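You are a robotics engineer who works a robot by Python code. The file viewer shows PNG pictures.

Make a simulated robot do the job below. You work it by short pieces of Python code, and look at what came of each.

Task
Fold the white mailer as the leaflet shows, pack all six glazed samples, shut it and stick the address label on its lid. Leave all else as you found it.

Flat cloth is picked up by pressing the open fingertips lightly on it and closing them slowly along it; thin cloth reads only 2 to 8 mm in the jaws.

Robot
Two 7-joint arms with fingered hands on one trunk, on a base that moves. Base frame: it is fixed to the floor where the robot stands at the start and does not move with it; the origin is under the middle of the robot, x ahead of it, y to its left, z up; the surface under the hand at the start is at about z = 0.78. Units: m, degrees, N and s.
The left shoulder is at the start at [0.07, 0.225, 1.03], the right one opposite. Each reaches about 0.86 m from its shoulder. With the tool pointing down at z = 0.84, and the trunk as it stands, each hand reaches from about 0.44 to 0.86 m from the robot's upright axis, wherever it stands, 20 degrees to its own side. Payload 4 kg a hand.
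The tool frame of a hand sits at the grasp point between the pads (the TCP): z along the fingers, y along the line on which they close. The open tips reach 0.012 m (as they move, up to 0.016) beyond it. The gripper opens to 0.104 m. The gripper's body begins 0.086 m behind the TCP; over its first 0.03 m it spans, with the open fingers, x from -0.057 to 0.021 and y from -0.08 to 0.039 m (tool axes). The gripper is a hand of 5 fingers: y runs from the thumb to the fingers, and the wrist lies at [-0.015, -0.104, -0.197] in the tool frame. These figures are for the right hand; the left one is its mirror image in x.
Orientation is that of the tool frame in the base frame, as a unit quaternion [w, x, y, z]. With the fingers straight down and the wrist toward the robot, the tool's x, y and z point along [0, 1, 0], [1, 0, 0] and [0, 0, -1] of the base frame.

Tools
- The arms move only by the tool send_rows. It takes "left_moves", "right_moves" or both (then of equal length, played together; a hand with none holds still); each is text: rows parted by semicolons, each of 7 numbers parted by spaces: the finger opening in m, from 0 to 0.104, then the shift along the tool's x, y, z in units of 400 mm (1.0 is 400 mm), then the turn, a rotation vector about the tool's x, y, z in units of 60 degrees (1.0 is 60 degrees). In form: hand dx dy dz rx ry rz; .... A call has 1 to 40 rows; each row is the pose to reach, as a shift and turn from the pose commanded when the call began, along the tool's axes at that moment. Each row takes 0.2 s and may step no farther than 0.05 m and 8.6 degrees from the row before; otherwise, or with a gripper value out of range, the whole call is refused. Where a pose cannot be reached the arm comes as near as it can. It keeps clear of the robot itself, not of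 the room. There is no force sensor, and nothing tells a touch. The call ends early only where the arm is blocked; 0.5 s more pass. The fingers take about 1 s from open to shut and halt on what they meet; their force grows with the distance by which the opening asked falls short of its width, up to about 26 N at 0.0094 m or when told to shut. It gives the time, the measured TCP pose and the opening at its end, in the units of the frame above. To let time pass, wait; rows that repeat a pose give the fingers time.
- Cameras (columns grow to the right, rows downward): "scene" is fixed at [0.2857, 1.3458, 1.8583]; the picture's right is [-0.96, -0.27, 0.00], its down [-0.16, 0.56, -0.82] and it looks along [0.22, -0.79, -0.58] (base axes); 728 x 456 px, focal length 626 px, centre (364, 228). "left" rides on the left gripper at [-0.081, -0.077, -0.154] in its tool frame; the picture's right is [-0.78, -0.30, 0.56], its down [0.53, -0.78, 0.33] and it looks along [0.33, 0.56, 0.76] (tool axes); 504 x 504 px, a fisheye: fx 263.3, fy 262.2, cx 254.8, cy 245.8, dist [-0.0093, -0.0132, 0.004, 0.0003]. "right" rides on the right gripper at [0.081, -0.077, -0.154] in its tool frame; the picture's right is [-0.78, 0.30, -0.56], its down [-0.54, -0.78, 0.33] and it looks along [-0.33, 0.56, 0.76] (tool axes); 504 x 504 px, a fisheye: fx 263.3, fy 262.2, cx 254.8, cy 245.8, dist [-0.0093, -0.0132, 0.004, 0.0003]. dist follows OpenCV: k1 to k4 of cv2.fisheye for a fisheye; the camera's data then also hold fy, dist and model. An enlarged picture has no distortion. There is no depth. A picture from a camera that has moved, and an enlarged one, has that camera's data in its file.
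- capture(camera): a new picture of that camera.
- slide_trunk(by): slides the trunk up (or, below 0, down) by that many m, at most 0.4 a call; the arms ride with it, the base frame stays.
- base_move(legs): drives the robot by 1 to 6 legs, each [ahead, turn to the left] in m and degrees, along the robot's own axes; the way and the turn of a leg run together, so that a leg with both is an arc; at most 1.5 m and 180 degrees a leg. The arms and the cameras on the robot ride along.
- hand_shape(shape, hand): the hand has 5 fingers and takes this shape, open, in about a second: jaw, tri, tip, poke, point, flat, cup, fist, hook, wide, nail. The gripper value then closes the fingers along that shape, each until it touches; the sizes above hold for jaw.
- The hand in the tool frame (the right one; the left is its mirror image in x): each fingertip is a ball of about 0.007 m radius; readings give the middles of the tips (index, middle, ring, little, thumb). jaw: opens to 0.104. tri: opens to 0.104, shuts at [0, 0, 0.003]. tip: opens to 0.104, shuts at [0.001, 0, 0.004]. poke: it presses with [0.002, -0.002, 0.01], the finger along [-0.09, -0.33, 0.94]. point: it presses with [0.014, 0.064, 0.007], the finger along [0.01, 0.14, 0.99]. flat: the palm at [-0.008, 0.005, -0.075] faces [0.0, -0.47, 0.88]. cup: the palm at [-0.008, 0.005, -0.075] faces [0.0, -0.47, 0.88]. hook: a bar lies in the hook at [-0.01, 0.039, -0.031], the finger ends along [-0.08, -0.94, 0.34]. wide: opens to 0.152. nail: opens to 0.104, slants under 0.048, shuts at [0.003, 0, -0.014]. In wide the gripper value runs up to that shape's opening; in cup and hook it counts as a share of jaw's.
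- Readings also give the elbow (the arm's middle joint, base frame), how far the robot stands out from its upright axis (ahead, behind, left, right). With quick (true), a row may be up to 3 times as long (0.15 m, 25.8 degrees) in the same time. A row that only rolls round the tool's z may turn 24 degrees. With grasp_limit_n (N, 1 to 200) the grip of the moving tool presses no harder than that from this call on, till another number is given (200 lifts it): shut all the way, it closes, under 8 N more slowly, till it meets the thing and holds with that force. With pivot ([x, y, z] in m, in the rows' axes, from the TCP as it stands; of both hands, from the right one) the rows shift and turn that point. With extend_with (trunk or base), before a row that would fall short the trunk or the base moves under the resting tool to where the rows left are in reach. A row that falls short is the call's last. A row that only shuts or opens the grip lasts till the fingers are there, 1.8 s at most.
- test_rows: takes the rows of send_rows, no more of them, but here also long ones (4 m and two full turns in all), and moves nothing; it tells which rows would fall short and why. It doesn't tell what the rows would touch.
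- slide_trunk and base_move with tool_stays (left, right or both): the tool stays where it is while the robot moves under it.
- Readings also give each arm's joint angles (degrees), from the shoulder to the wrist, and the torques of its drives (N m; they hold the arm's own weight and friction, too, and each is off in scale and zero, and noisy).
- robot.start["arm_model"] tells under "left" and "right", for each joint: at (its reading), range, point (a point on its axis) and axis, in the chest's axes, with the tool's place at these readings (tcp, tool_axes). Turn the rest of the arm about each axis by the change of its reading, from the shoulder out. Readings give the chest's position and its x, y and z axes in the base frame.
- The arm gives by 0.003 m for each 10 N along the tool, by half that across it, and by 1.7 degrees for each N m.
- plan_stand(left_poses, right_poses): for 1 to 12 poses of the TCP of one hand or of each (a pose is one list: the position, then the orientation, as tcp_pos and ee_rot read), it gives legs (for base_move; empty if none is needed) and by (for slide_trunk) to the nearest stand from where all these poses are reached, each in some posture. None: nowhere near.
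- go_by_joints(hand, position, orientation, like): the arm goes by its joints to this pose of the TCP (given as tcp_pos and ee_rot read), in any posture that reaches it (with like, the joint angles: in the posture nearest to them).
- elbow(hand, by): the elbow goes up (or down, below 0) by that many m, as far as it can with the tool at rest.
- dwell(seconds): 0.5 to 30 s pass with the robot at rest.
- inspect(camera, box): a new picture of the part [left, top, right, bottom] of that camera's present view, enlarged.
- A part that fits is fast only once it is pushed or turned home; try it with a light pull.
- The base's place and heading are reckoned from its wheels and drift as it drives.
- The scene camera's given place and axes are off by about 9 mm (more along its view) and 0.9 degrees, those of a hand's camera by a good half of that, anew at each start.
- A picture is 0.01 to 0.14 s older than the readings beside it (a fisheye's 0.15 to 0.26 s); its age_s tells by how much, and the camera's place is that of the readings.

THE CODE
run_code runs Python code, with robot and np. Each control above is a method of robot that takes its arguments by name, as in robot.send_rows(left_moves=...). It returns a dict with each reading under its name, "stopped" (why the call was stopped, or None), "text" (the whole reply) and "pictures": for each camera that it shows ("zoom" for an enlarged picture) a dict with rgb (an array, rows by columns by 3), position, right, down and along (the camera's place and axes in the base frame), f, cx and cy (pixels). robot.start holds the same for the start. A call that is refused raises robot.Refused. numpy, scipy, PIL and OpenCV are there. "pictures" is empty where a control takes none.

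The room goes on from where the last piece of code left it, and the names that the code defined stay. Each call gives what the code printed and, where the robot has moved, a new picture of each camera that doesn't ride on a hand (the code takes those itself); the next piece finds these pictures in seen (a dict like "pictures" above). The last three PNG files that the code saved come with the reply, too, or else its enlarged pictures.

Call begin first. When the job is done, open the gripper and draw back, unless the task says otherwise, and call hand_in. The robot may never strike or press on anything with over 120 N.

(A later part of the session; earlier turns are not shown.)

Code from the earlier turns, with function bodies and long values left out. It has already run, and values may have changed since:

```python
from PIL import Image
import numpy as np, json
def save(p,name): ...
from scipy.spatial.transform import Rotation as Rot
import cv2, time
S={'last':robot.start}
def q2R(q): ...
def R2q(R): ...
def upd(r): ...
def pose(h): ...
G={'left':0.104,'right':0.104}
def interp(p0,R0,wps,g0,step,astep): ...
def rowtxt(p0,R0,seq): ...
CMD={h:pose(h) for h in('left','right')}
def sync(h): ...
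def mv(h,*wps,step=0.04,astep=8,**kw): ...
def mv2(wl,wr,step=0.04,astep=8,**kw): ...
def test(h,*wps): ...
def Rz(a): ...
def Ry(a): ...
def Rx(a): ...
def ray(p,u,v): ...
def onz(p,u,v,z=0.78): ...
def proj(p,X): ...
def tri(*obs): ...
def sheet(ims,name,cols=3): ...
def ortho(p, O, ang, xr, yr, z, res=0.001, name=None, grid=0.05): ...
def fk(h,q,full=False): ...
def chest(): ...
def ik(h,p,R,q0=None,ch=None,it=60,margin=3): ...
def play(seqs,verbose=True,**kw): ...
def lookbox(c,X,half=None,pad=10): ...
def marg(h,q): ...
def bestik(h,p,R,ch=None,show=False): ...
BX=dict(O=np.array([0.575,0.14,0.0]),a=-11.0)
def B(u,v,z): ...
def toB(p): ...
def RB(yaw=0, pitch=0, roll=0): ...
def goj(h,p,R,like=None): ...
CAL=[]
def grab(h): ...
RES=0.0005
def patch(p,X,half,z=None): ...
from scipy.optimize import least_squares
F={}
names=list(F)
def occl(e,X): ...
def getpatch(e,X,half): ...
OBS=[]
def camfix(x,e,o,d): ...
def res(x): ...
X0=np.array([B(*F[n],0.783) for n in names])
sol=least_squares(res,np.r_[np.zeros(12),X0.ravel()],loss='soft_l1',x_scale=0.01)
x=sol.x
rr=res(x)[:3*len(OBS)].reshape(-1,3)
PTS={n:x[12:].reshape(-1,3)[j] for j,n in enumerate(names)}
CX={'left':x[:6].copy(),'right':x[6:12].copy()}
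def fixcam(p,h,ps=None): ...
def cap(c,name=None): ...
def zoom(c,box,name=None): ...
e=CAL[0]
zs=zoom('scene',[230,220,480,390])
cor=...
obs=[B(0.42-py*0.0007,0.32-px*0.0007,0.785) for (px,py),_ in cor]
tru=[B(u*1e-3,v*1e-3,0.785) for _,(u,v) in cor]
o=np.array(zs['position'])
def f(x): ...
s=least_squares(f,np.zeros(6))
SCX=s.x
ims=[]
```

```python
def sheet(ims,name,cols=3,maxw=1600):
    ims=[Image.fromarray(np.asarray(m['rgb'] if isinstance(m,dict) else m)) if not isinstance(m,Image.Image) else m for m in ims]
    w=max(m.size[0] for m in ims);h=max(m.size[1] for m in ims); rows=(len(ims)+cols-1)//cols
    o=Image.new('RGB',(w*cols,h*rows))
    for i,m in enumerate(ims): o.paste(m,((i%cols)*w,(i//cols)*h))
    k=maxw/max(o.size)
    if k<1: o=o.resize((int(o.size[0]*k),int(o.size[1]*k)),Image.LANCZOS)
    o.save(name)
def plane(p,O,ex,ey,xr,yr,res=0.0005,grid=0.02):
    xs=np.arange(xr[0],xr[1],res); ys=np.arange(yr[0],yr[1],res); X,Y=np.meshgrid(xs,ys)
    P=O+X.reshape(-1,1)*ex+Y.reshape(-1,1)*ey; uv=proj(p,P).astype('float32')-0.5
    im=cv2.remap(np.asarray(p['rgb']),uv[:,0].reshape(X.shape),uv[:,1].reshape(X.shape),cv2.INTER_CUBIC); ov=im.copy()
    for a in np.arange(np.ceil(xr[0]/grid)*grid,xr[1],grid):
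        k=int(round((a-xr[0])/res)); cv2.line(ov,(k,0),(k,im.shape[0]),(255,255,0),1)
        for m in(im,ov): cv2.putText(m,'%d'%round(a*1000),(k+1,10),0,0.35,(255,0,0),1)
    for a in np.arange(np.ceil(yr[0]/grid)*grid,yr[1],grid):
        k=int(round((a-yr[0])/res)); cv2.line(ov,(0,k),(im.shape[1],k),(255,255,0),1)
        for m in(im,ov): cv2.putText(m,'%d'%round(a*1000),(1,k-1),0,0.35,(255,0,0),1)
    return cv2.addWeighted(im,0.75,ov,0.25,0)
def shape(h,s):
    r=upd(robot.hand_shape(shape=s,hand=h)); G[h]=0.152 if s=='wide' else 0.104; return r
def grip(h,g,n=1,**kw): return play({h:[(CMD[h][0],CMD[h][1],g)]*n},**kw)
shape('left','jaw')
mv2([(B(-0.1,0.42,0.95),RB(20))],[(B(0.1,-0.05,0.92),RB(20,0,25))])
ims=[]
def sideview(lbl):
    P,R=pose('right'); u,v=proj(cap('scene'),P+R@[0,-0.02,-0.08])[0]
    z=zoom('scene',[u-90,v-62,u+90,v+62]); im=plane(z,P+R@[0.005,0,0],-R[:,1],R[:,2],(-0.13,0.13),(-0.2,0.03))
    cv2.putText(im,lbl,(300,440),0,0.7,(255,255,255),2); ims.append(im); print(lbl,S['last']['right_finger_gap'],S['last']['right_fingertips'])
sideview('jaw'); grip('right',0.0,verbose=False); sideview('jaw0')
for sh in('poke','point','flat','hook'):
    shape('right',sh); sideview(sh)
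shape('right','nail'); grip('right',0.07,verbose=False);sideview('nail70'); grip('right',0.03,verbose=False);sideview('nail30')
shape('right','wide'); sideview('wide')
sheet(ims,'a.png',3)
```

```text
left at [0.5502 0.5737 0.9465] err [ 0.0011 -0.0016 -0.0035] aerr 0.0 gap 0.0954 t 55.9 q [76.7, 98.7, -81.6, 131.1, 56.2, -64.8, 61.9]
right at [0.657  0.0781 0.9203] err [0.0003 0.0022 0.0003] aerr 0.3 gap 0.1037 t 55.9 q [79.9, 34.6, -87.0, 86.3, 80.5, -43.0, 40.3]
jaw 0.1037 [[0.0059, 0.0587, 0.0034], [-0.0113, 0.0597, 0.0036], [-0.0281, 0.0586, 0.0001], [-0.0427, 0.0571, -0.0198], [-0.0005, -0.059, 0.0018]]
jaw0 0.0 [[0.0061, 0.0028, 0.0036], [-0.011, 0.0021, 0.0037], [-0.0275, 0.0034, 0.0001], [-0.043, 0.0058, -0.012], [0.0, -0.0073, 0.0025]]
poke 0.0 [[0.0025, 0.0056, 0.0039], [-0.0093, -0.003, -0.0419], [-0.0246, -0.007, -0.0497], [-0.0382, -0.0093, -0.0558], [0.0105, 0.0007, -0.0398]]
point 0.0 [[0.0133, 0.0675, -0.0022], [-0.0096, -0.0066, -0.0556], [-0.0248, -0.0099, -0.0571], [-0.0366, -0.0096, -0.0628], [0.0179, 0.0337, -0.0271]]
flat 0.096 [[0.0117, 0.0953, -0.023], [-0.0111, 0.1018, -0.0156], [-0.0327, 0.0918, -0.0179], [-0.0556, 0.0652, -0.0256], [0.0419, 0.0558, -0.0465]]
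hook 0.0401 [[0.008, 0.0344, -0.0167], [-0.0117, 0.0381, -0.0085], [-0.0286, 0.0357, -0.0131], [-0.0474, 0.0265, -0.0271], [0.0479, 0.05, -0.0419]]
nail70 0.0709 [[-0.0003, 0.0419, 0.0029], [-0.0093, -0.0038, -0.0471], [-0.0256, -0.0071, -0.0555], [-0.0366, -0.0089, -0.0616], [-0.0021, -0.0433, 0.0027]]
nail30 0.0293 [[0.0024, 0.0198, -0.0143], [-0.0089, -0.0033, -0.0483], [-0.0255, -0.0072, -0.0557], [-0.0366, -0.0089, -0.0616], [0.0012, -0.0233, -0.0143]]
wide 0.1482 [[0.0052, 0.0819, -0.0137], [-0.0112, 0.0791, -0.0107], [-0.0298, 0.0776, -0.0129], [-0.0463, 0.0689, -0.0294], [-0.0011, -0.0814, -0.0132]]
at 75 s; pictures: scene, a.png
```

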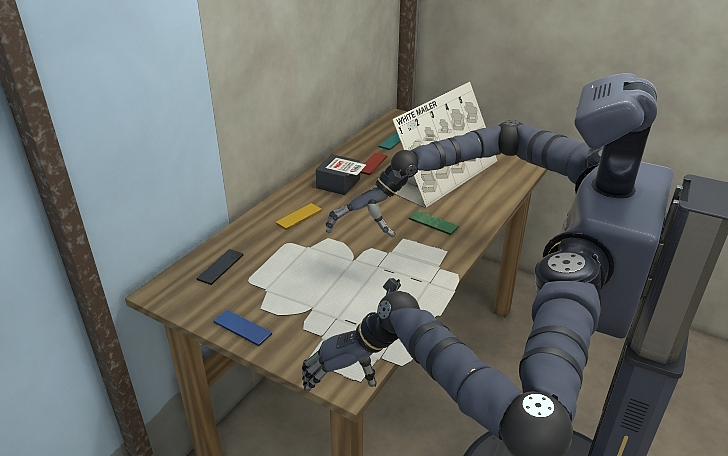

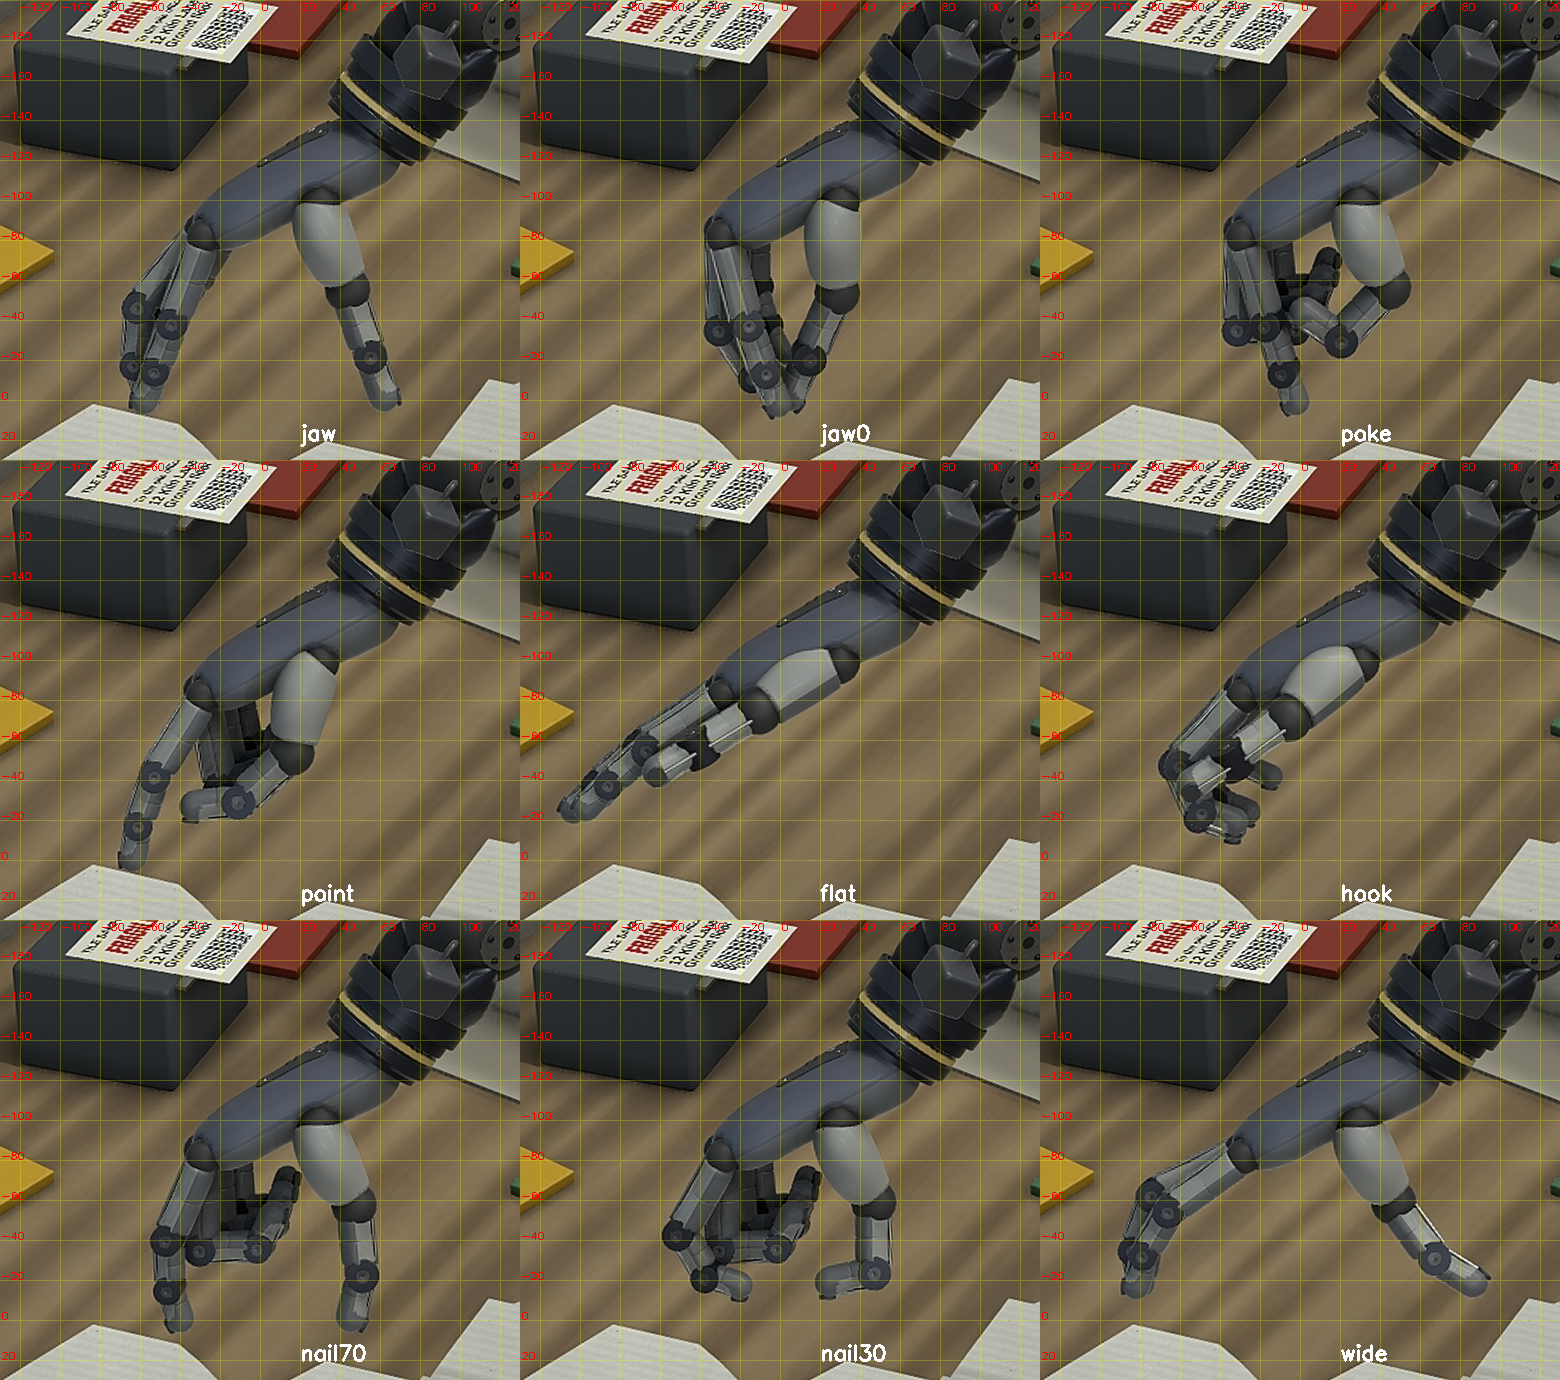

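```python
Z0=0.7835
def rect(u0,u1,v0,v1): return [(u0,v0),(u1,v0),(u1,v1),(u0,v1)]
PAN={'base':(None,None,None,rect(-76.5,76.5,-122,122)),
 'front':('base',(-76.5,0),(0,1,0),rect(-76.5,-152,-118,118)),
 'back':('base',(76.5,0),(0,-1,0),rect(76.5,153,-118,118)),
 'lid':('back',(153,0),(0,-1,0),rect(153,303.5,-110,110)),
 'tuck':('lid',(303.5,0),(0,-1,0),[(303.5,-105.5),(355,-105.5),(368,-100),(373,-86),(373,86),(368,100),(355,105.5),(303.5,105.5)])}
for s,n in((1,'L'),(-1,'R')):
    M=lambda P:[(u,s*v) for u,v in P]
    PAN['eF'+n]=('front',(0,s*118),(s,0,0),M([(-80,118),(-80,188),(-84,192),(-134,192),(-147,168),(-150,118)]))
    PAN['eB'+n]=('back',(0,s*118),(s,0,0),M([(80,118),(80,188),(84,192),(134,192),(147,168),(150,118)]))
    PAN['d'+n]=('lid',(0,s*110),(s,0,0),M([(156,110),(163,130),(178,148),(220,176.5),(274,176.5),(297,110)]))
    PAN['s'+n]=('base',(0,s*122),(s,0,0),M(rect(-78.5,78.5,122,198.5)))
    PAN['sp'+n]=('s'+n,(0,s*198.5),(s,0,0),M(rect(-74,74,198.5,205)))
    PAN['i'+n]=('sp'+n,(0,s*205),(s,0,0),M([(-74,205),(-71,279),(-53,279),(-52,282),(-28,282),(-27,279),(27,279),(28,282),(52,282),(53,279),(71,279),(74,205)]))
ANG={k:0. for k in PAN}
def ptf(k,A):
    par,h,ax,_=PAN[k]
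    if par is None: return np.eye(3),np.zeros(3)
    R0,t0=ptf(par,A); R=Rot.from_rotvec(np.radians(A.get(k,0))*np.array(ax,float)).as_matrix(); h=np.array([h[0],h[1],0])*1e-3
    return R0@R,R0@(h-R@h)+t0
def pp(k,u,v,w=0,A=None):
    R,t=ptf(k,A or ANG); q=R@np.array([u,v,w])*1e-3+t; return B(q[0],q[1],q[2]+Z0)
def overlay(p,A=None,scale=1,only=None):
    im=np.asarray(p['rgb']).copy()
    if scale!=1: im=cv2.resize(im,None,fx=scale,fy=scale,interpolation=cv2.INTER_CUBIC)
    for k in only or PAN:
        P=np.array([pp(k,u,v,0,A) for u,v in PAN[k][3]]); P=np.vstack([P,P[:1]])
        Q=np.concatenate([np.linspace(P[i],P[i+1],8) for i in range(len(P)-1)])
        if ((Q-p['position'])@p['along']).min()<0 and p.get('model')!='fisheye': continue
        cv2.polylines(im,[np.round((proj(p,Q)*scale-0.5)*8).astype('int32')],False,(255,0,0) if k[0] in 'bfslt' else (0,90,255),1,cv2.LINE_AA,3)
    return im
def zat(c,X,half,asp=1.0):
    p=cap(c); u,v=proj(p,np.array(X))[0]; H,W=p['rgb'].shape[:2]
    if c=='scene': asp=728/456
    hw=half*asp; u=np.clip(u,hw,W-hw); v=np.clip(v,half,H-half)
    return zoom(c,[u-hw,v-half,u+hw,v+half])
def wrench(h,r0,r1=None):
    r1=r1 or S['last']; P,Rt,pts,axs=fk(h,r1[h+'_joint angles'],True); J=np.cross(axs,P-pts)
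    dt=np.array(r1[h+'_joint torques'])-np.array(r0[h+'_joint torques'])
    return -Rz(-BX['a'])@chest()[1]@np.linalg.lstsq(J,dt,rcond=None)[0]
def tips(h):
    P,R=pose(h); return np.array([toB(P+R@np.array(t)) for t in S['last'][h+'_fingertips']])
shape('right','flat'); grip('left',0.0,verbose=False)
mv2([(B(0.0,0.25,0.92),RB(-50)),(B(0.025,0.05,0.83),RB(-65))],[(B(-0.05,-0.22,0.95),RB(25))])
mv('left',(B(0.025,0.05,0.805),None),step=0.01); r0=S['last']
for z in (0.801,0.798,0.796,0.794,0.792):
    mv('left',(B(0.025,0.05,z),None),verbose=False); print(z,toB(pose('left')[0]),wrench('left',r0),tips('left')[:,2])
```

```text
left at [0.6041 0.1866 0.8279] err [ 0.0022 -0.0017 -0.0021] aerr 0.2 gap 0.0 t 85.8 q [73.2, 36.8, -90.7, 93.3, 81.2, -43.4, -9.2]
right at [ 0.4785 -0.0648  0.9499] err [ 0.0013 -0.0021 -0.0001] aerr 0.4 gap 0.0 t 85.8 q [87.0, 68.9, -90.2, 127.5, 64.9, -58.0, 39.7]
left at [0.6027 0.1865 0.8046] err [ 0.0008 -0.0018 -0.0004] aerr 0.3 gap 0.0 t 86.8 q [70.7, 36.1, -91.2, 91.5, 79.9, -41.3, -10.2]
0.801 [0.026  0.0495 0.8005] [ 0.811  -1.1277 -0.8458] [0.7962 0.7979 0.799  0.8122 0.7996]
0.798 [0.0265 0.0487 0.7974] [ 1.4693 -2.2298 -0.8767] [0.7931 0.7948 0.7959 0.8091 0.7965]
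0.796 [0.0259 0.0472 0.7955] [-1.04    0.4067  1.2103] [0.7912 0.7929 0.794  0.8072 0.7946]
0.794 [0.0252 0.0491 0.7949] [-0.374  0.099  2.698] [0.7906 0.7923 0.7934 0.8066 0.794 ]
0.792 [0.0269 0.0475 0.7948] [2.6532 0.0327 3.8161] [0.7905 0.7923 0.7934 0.8066 0.794 ]
at 89 s; pictures: scene
```

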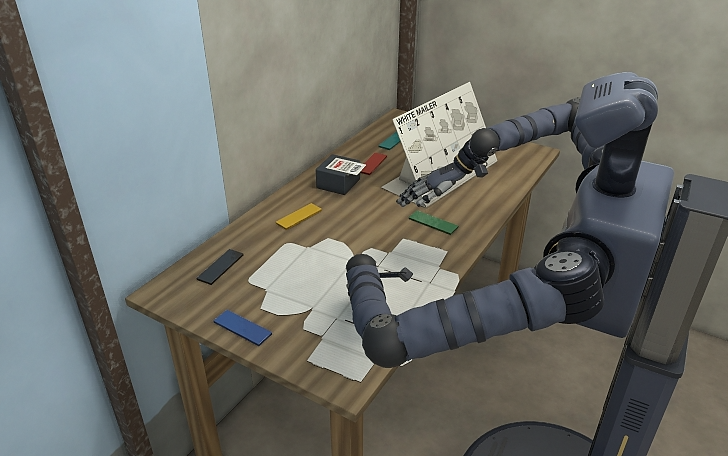

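```python
print(S['last']['right_fingertips'])
mv('left',(B(0.025,0.05,0.793),None),(B(0.0,0.05,0.793),None),step=0.005)
print(wrench('left',r0))
pr=cap('right'); pl=cap('left')
sheet([overlay(pl,scale=1.5),overlay(pr,scale=1.5)],'a.png',2)
ortho(pr,BX['O'],BX['a'],(-0.2,0.42),(-0.32,0.32),0.785,0.0007,'b.png');
```

```text
[[0.0114, 0.0966, -0.0256], [-0.0114, 0.1068, -0.0207], [-0.0325, 0.0965, -0.0235], [-0.0556, 0.0748, -0.0373], [0.0407, 0.0559, -0.0479]]
left at [0.5786 0.1906 0.7942] err [ 0.0012 -0.0024  0.0012] aerr 0.4 gap 0.0 t 91.0 q [70.0, 38.0, -93.3, 96.5, 74.8, -39.3, -4.6]
[ 3.6703 -1.3731  4.3632]
at 91 s; pictures: scene, a.png, b.png
```

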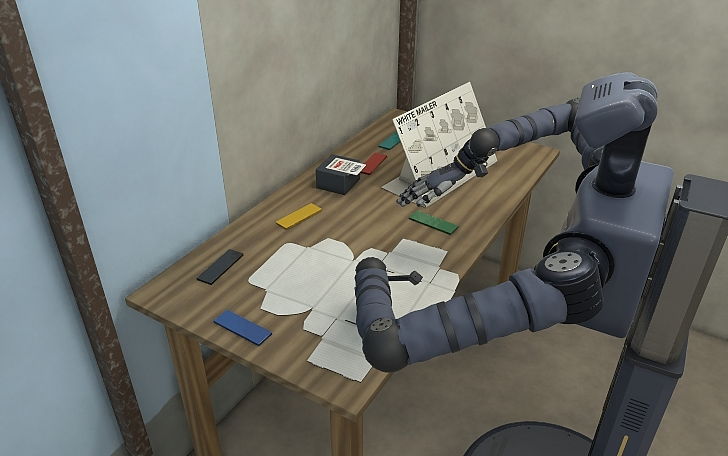

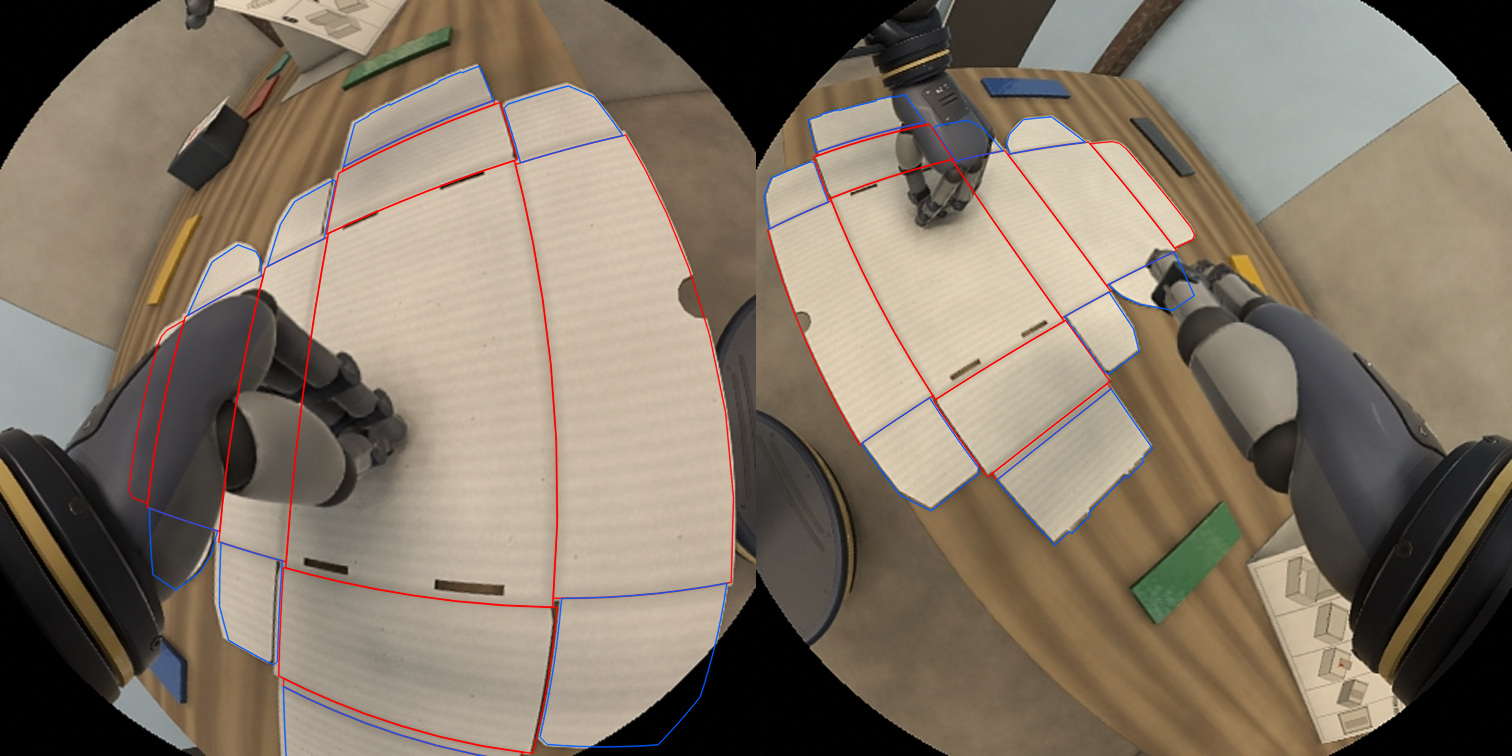

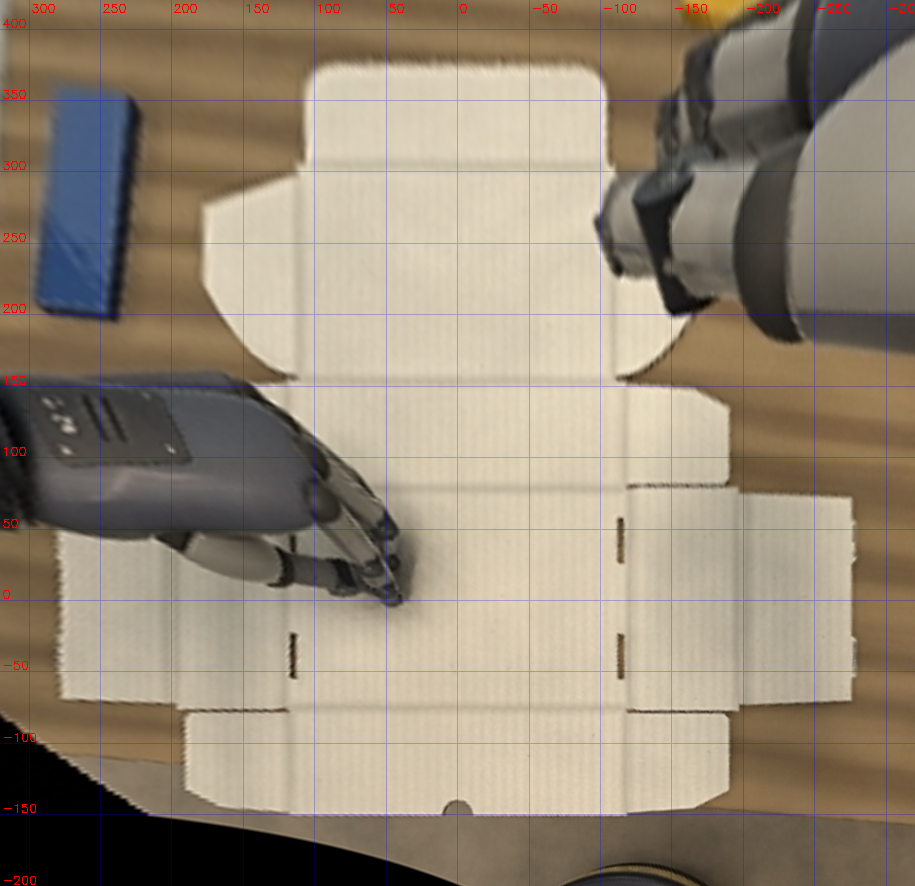

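```python
def TP(tipB,R,off):
    return B(*tipB)-R@np.array(off)
FLAT={'right':np.array([-0.0114,0.1068,-0.0207]),'left':np.array([0.0114,0.1068,-0.0207])}
def chk(h,p,R,q0=None):
    q,e,a,pts=ik(h,p,R,q0); print(h,np.round(q),'e %.3f a %.1f marg %.0f'%(e,a,marg(h,q)),'elbow',toB(pts[3]),'wrist',toB(pts[5])); return q
for yaw in(20,40,60):
  for pit in(-10,0,10):
    R=RB(yaw,pit); print(yaw,pit); chk('right',TP((-0.145,0.05,0.77),R,FLAT['right']),R)
print(toB(chest()[0]))
```

```text
20 -10
right [  58.   15. -107.  128.   23.  -95.   96.] e 0.000 a 0.0 marg 16 elbow [-0.1814 -0.2965  0.9841] wrist [-0.3104 -0.014   0.9805]
20 0
right [  42.   19. -104.  128.   -1.  -96.   86.] e 0.000 a 0.0 marg 16 elbow [-0.243  -0.3189  0.9222] wrist [-0.3422 -0.0256  0.9466]
20 10
right [  28.   23. -100.  125.  -22.  -90.   79.] e 0.000 a 0.0 marg 19 elbow [-0.3098 -0.3393  0.8851] wrist [-0.368  -0.035   0.9072]
40 -10
right [  56.   28. -102.  132.   24.  -80.   68.] e 0.000 a 0.0 marg 12 elbow [-0.2059 -0.3686  0.9906] wrist [-0.2785 -0.0667  0.9805]
40 0
right [  45.   33. -101.  132.    5.  -74.   66.] e 0.000 a 0.0 marg 12 elbow [-0.2536 -0.3948  0.956 ] wrist [-0.3045 -0.0885  0.9465]
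40 10
right [  35.   37. -100.  129.  -14.  -65.   68.] e 0.000 a 0.0 marg 15 elbow [-0.298  -0.4142  0.9358] wrist [-0.3255 -0.1061  0.9072]
60 -10
right [ 59.  37. -99. 129.  36. -64.  40.] e 0.000 a 0.0 marg 15 elbow [-0.2182 -0.4135  1.0179] wrist [-0.2306 -0.1054  0.9805]
60 0
right [ 51.  43. -99. 129.  22. -52.  40.] e 0.000 a 0.0 marg 15 elbow [-0.2558 -0.4405  1.0003] wrist [-0.2475 -0.1347  0.9465]
60 10
right [ 44.  47. -98. 126.   7. -39.  45.] e 0.000 a 0.0 marg 18 elbow [-0.2898 -0.4574  0.9865] wrist [-0.2612 -0.1584  0.9072]
[-0.5185 -0.0033  1.1627]
at 91 s; pictures: none, as the robot has not moved
```

```python
r=shape('right','point'); print(r['right_fingertips'])
PT={'right':np.array(r['right_fingertips'][0])}; PT['left']=PT['right']*[-1,1,1]
mv('left',(B(0.0,0.05,0.805),None),(B(0.02,0.06,0.805),RB(-80)),(B(0.02,0.06,0.791),None),step=0.01)
Rp=RB(40,45)
for t in((-0.19,0.05,0.85),(-0.175,0.07,0.762),(-0.05,0.07,0.84)): chk('right',TP(t,Rp,PT['right']),Rp)
mv('right',(TP((-0.15,-0.1,0.92),Rp,PT['right']),Rp),(TP((-0.19,0.06,0.85),Rp,PT['right']),Rp),(TP((-0.178,0.07,0.762),Rp,PT['right']),Rp))
print(tips('right'))
pr=cap('right'); pl=cap('left')
sheet([overlay(pl,scale=1.5),overlay(pr,scale=1.5)],'a.png',2)
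```

```text
[[0.0138, 0.0666, -0.0021], [-0.0096, -0.0077, -0.0517], [-0.0262, -0.0103, -0.0571], [-0.0378, -0.0101, -0.0597], [0.0179, 0.0334, -0.0279]]
left at [0.5996 0.198  0.7935] err [ 0.0007 -0.0011  0.0025] aerr 0.3 gap 0.0 t 93.7 q [68.9, 35.1, -88.9, 85.0, 96.5, -46.1, -39.2]
right [ 17.  44. -92. 127. -69. -48.  92.] e 0.000 a 0.0 marg 17 elbow [-0.3819 -0.4437  0.9233] wrist [-0.3698 -0.1384  0.8671]
right [ 15.  36. -91. 107. -81. -46. 108.] e 0.000 a 0.0 marg 37 elbow [-0.3817 -0.4057  0.8942] wrist [-0.3548 -0.1184  0.7791]
right [ 28.  36. -80. 111. -55. -34.  93.] e 0.000 a 0.0 marg 33 elbow [-0.3228 -0.4083  0.919 ] wrist [-0.2298 -0.1184  0.8571]
right at [0.3717 0.215  0.7162] err [-0.0015  0.0029  0.0028] aerr 0.4 gap 0.096 t 97.1 q [11.2, 35.4, -87.1, 108.0, -82.5, -42.8, 105.8]
[[-0.1816  0.0718  0.76  ]
 [-0.2335 -0.0035  0.7511]
 [-0.2293 -0.0202  0.7523]
 [-0.224  -0.0302  0.7562]
 [-0.2155  0.0471  0.7569]]
at 97 s; pictures: scene, a.png
```

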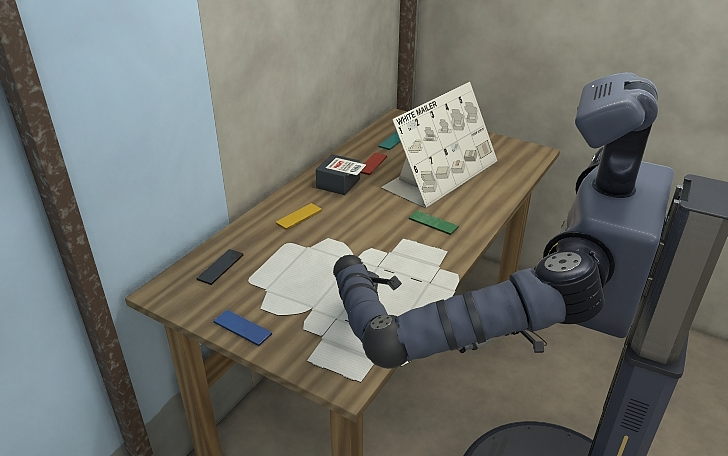

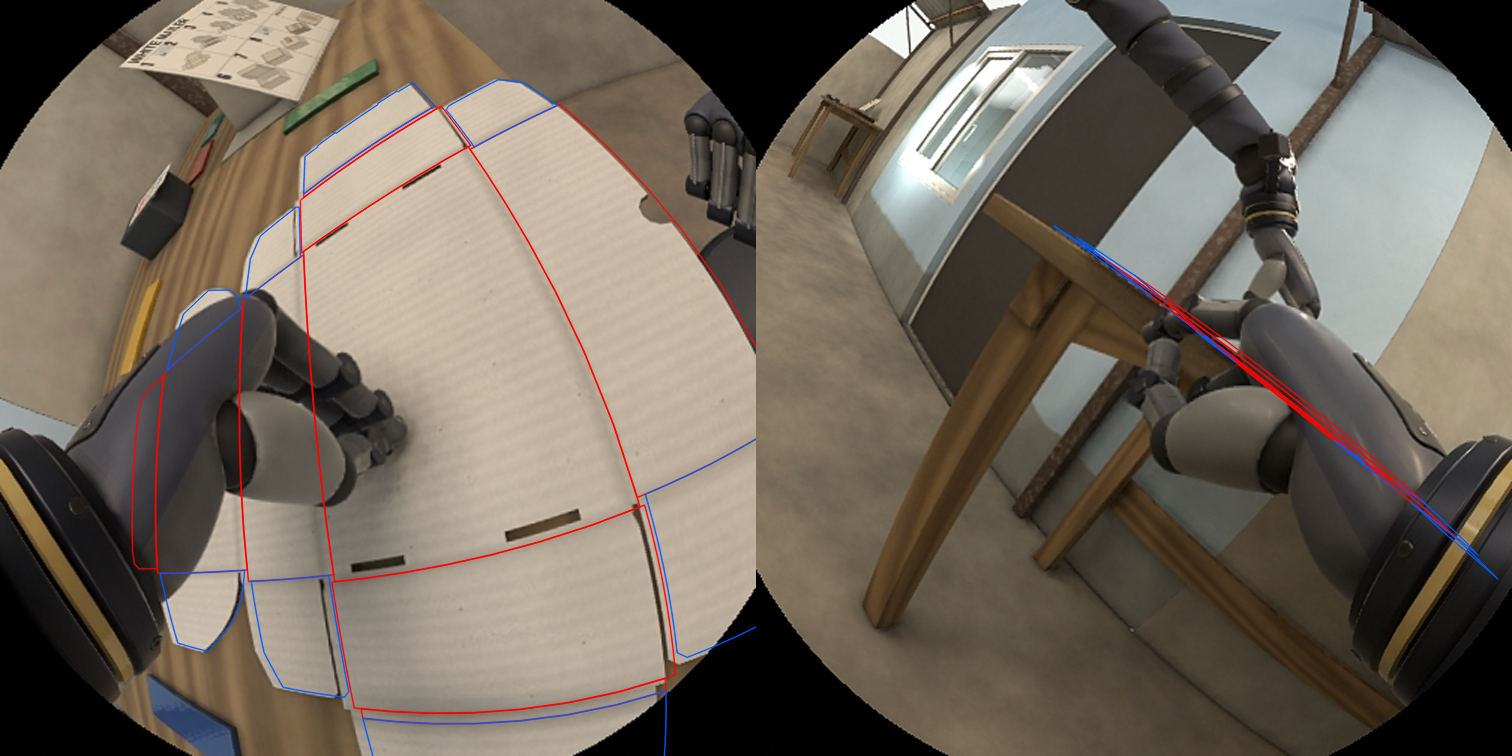

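```python
def arcF(th,r=0.062,off=0.0085,v=0.07):
    t=np.radians(th); return (-0.0765-r*np.cos(t)-off*np.sin(t),v,Z0+r*np.sin(t)-off*np.cos(t))
r0=S['last']
mv('right',(TP((-0.143,0.07,0.760),Rp,PT['right']),Rp),(TP((-0.143,0.07,0.78),Rp,PT['right']),Rp),*[(TP(arcF(t),Rp,PT['right']),Rp) for t in range(10,61,5)],step=0.008)
print(wrench('right',r0),tips('right')[0])
pr=cap('right'); pl=cap('left'); ANG['front']=60
sheet([overlay(pl,scale=1.5),overlay(pr,scale=1.5)],'a.png',2)
```

```text
right at [0.432  0.2012 0.7849] err [-0.0032  0.0011  0.0005] aerr 0.4 gap 0.0002 t 101.4 q [20.5, 37.8, -83.4, 117.5, -61.3, -39.5, 91.7]
[-7.091  -1.0912 -2.6248] [-0.1187  0.0697  0.8289]
at 101 s; pictures: scene, a.png
```

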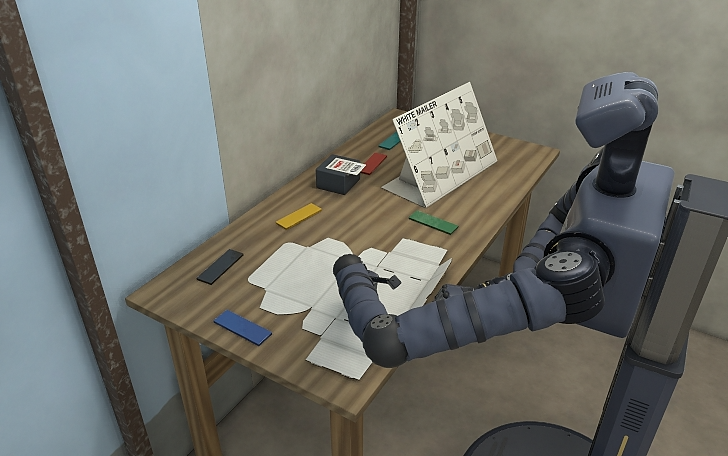

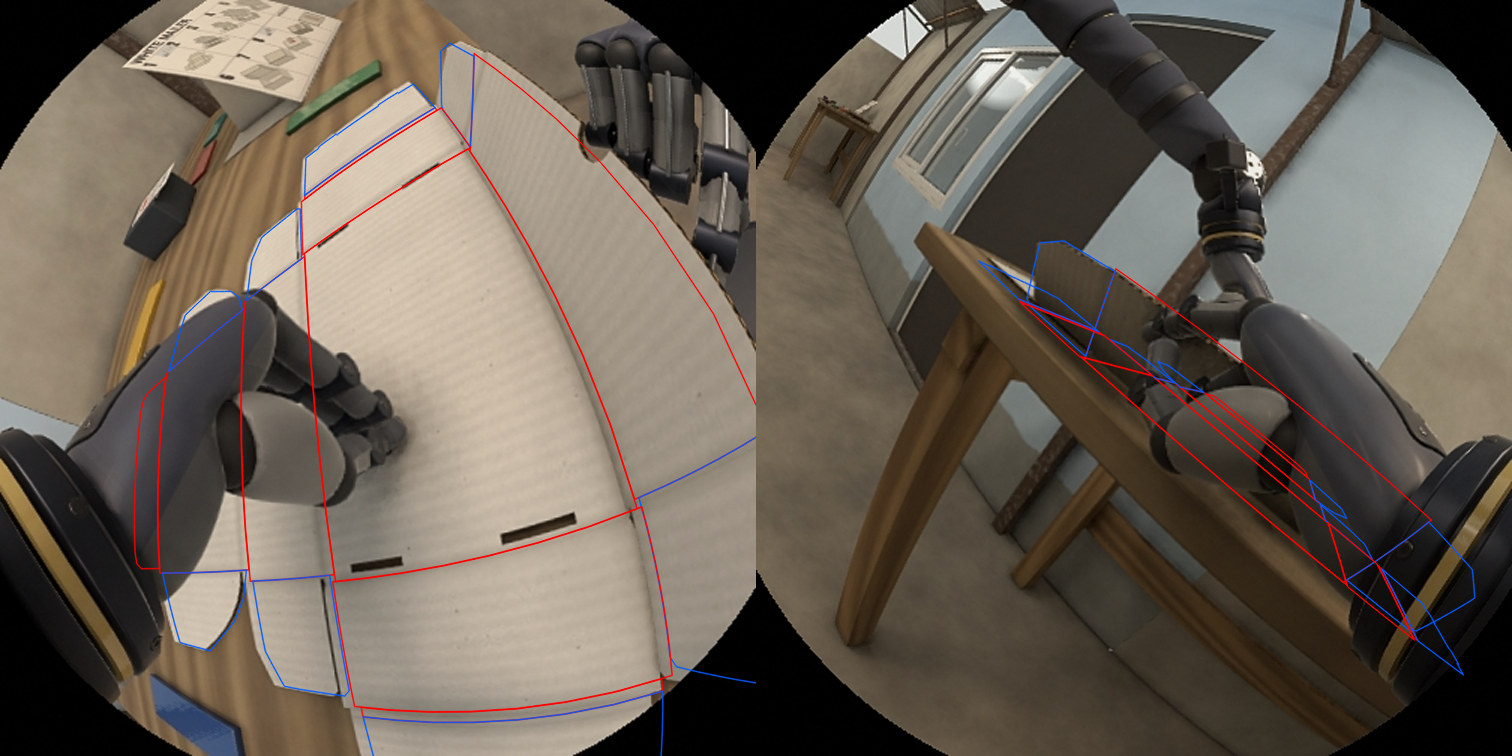

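```python
mv('left',(B(0.02,0.06,0.789),None),verbose=False)
mv('right',*[(TP(arcF(t),Rp,PT['right']),Rp) for t in range(65,101,5)],step=0.008)
r1=S['last']; pl1=cap('left'); sc1=zat('scene',B(-0.08,-0.1,0.82),45)
mv('right',*[(TP(arcF(t),Rp,PT['right']),Rp) for t in range(95,49,-5)],(TP((-0.17,0.07,0.82),Rp,PT['right']),Rp),step=0.008)
upd(robot.dwell(seconds=1.5))
print(wrench('right',S['last'],r1))
pl=cap('left'); sc2=zat('scene',B(-0.08,-0.1,0.82),45)
sheet([overlay(pl1,dict(front=100),scale=1.44),overlay(pl,dict(front=70),scale=1.44),overlay(sc1,dict(front=100)),overlay(sc2,dict(front=70))],'a.png',2)
```

```text
right at [0.4719 0.1934 0.7998] err [-0.0033  0.001   0.0023] aerr 0.6 gap 0.096 t 104.1 q [26.1, 37.3, -81.8, 115.9, -54.1, -36.9, 90.4]
right at [0.3797 0.2106 0.7724] err [-0.0014  0.      0.001 ] aerr 0.2 gap 0.0 t 107.9 q [14.1, 38.5, -86.6, 119.4, -70.2, -43.8, 93.4]
[-10.799   -4.2126  -1.3983]
at 109 s; pictures: scene, a.png
```

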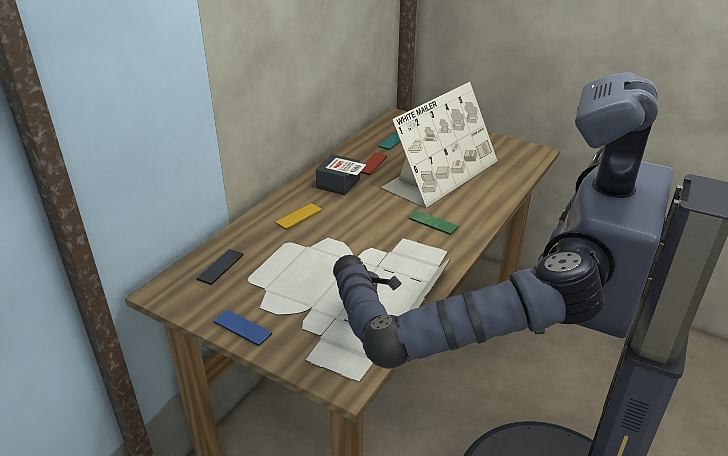

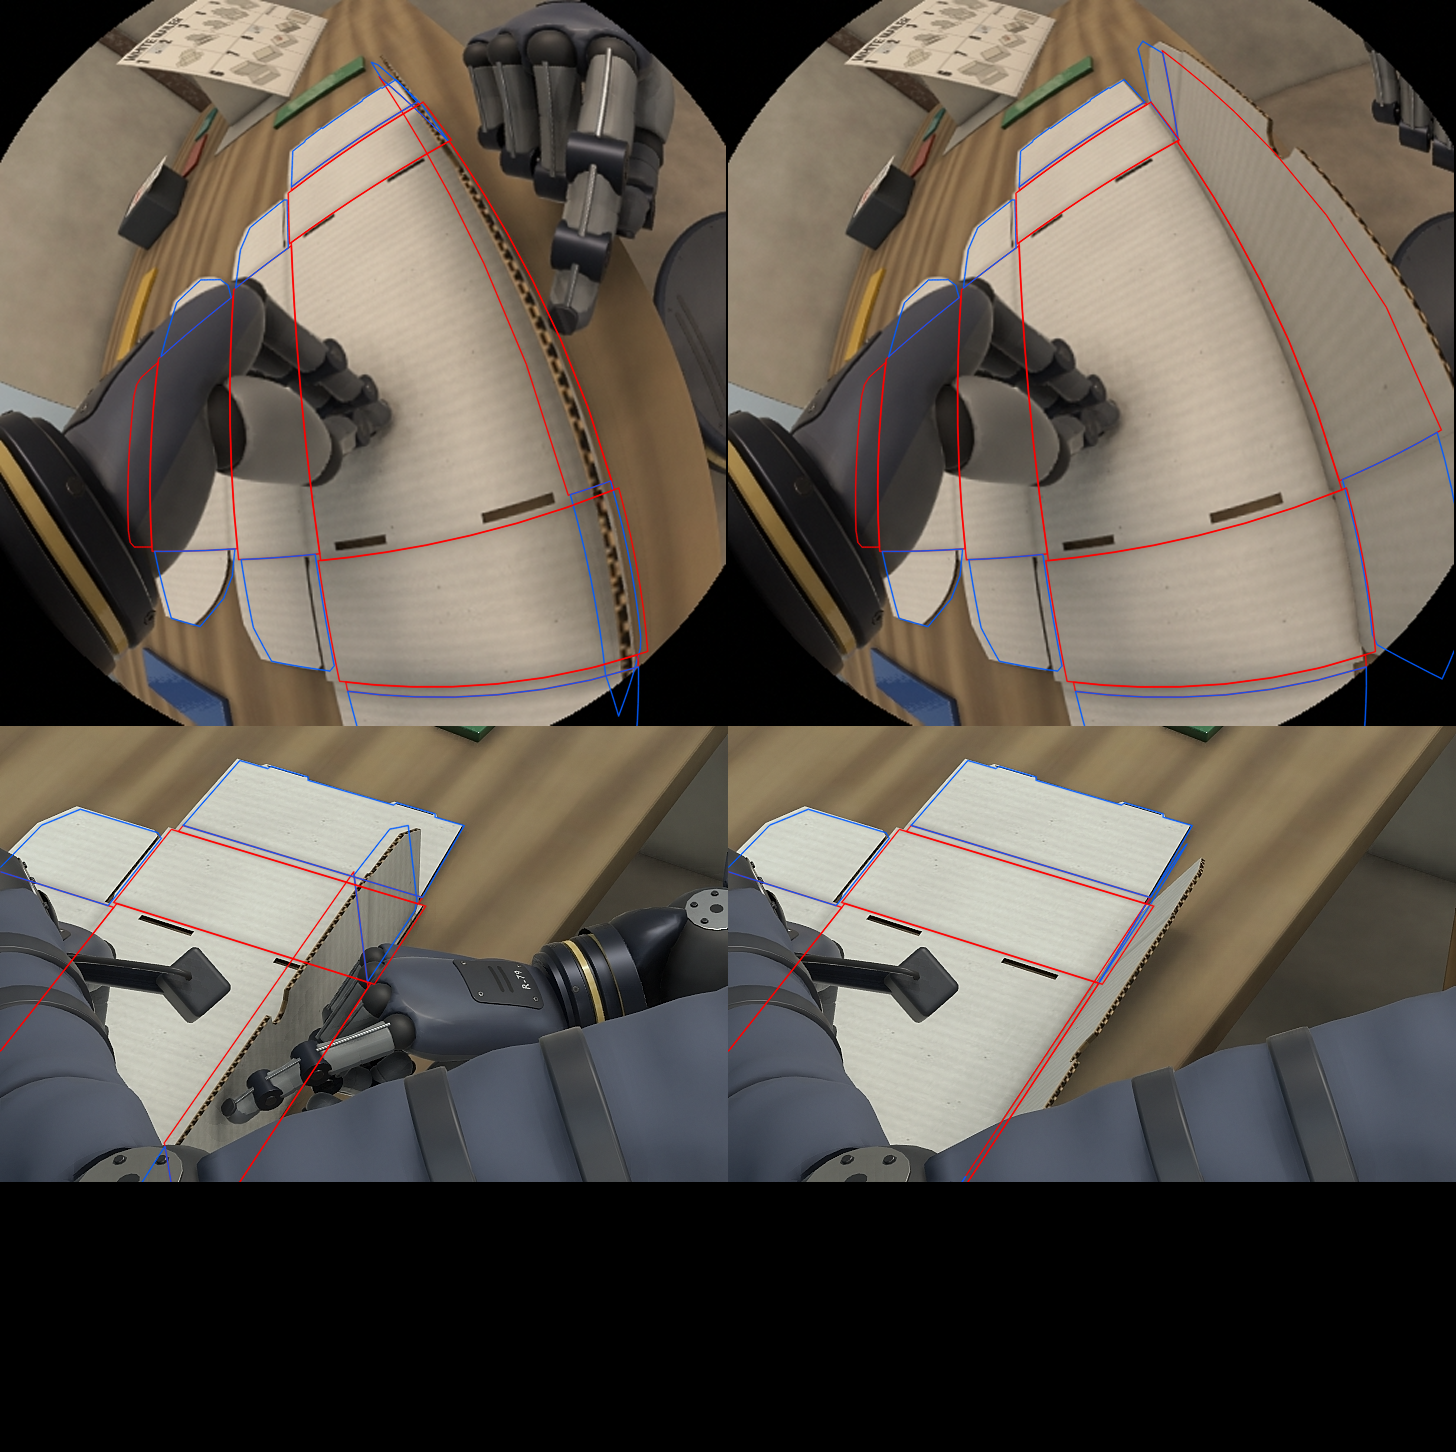

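```python
SL=[(40.5,116),(-40.5,116),(40.5,-116),(-40.5,-116)]
def findslots(p,search=0.012,which=range(4)):
    out=[]
    T=np.ones((int(0.046/RES)+1,int(0.012/RES)+1),'float32'); cy,cx=T.shape[0]//2,T.shape[1]//2; T[cy-32:cy+33,cx-4:cx+5]=0; T=cv2.GaussianBlur(T,(0,0),1.5)
    for i in which:
        u,v=SL[i]; X=B(u*1e-3,v*1e-3,0.7838); A=patch(p,X,0.023+search)
        if A is None: continue
        m=cv2.matchTemplate(cv2.GaussianBlur(A,(0,0),1),T,cv2.TM_CCOEFF_NORMED); _,mx,_,(x,y)=cv2.minMaxLoc(m)
        c=(A.shape[0]-1)/2; d=np.array([-(y+cy-c)*RES,-(x+cx-c)*RES])
        if mx>0.7 and np.abs(d).max()<search: out.append(((u*1e-3,v*1e-3),np.array([u,v])*1e-3+d,round(mx,2)))
    return out
def rigid(pairs,apply=True):
    A=np.array([p[0] for p in pairs]);Bq=np.array([p[1] for p in pairs]); a=A-A.mean(0);b=Bq-Bq.mean(0)
    th=np.arctan2((a[:,0]*b[:,1]-a[:,1]*b[:,0]).sum(),(a*b).sum()); R=Rz(np.degrees(th))[:2,:2]; t=Bq.mean(0)-R@A.mean(0)
    print('n',len(A),'shift mm',t*1000,'turn %.2f'%np.degrees(th),'resid mm %.1f'%(np.abs(A@R.T+t-Bq).max()*1000))
    if apply: BX['O']=B(t[0],t[1],0); BX['a']+=np.degrees(th)
def fitang(obs,keys,A0=None,freepose=False):
    # obs: (picture,(px,py),panel,(u,v))
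    A=dict(A0 or ANG); O0=BX['O'].copy(); a0=BX['a']
    def f(x):
        A.update(zip(keys,x)); out=[]
        if freepose: BX['O']=O0+[x[-3]*1e-3,x[-2]*1e-3,0]; BX['a']=a0+x[-1]
        for p,px,k,uv in obs:
            o,d=ray(p,*px); out.append(np.cross(pp(k,uv[0],uv[1],uv[2] if len(uv)>2 else 0,A)-o,d)*1000)
        return np.r_[np.concatenate(out),(x-x0)*0.01]
    x0=np.array([A[k] for k in keys]+([0,0,0] if freepose else []),float)
    s=least_squares(f,x0,diff_step=None); f(s.x); print(dict(zip(keys,np.round(s.x,1))),s.x[len(keys):],'res',np.round(np.linalg.norm(s.fun[:3*len(obs)].reshape(-1,3),axis=1),1)); return A
fs=findslots(pl)+findslots(sc2); print(fs); rigid(fs)
fitang([(sc1,(419,830-726),'front',(-134,-192))],['front'],dict(ANG,front=90)); fitang([(sc2,(1203-728,860-726),'front',(-134,-192))],['front'],dict(ANG,front=60))
mv('right',*[(TP(arcF(t,off=0.005),Rp,PT['right']),Rp) for t in range(50,129,6)],step=0.012)
pl1=cap('left'); sc1=zat('scene',B(-0.08,-0.1,0.82),45); print(tips('right')[0])
mv('right',*[(TP(arcF(t),Rp,PT['right']),Rp) for t in range(120,69,-10)],(TP((-0.15,0.07,0.85),Rp,PT['right']),Rp),step=0.012)
upd(robot.dwell(seconds=1.5))
pl=cap('left'); sc2=zat('scene',B(-0.08,-0.1,0.82),45)
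sheet([overlay(sc1,dict(front=128)),overlay(sc2,dict(front=90))],'a.png',2)
sheet([overlay(pl1,dict(front=128),scale=1.44),overlay(pl,dict(front=90),scale=1.44)],'b.png',2)
```

```text
[((0.0405, 0.116), array([0.048 , 0.1155]), 0.97), ((-0.0405, 0.116), array([-0.035,  0.116]), 0.98), ((0.0405, -0.116), array([ 0.0455, -0.118 ]), 0.98), ((-0.0405, -0.116), array([-0.037, -0.117]), 0.98), ((0.0405, -0.116), array([ 0.0435, -0.1165]), 0.97), ((-0.0405, -0.116), array([-0.0385, -0.116 ]), 0.97)]
n 6 shift mm [ 4.9108 -0.6698] turn -0.73 resid mm 1.6
{'front': np.float64(90.8)} [] res [1.]
{'front': np.float64(55.6)} [] res [0.]
right at [0.5099 0.1866 0.791 ] err [-0.0023  0.0014  0.0041] aerr 0.7 gap 0.0 t 113.4 q [28.2, 35.4, -79.2, 109.3, -54.7, -31.9, 94.2]
[-0.0458  0.0704  0.8389]
right at [0.4047 0.2071 0.804 ] err [-0.002   0.0002  0.0026] aerr 0.3 gap 0.0962 t 116.2 q [18.4, 38.9, -84.6, 123.4, -60.2, -43.3, 87.0]
at 118 s; pictures: scene, a.png, b.png
```

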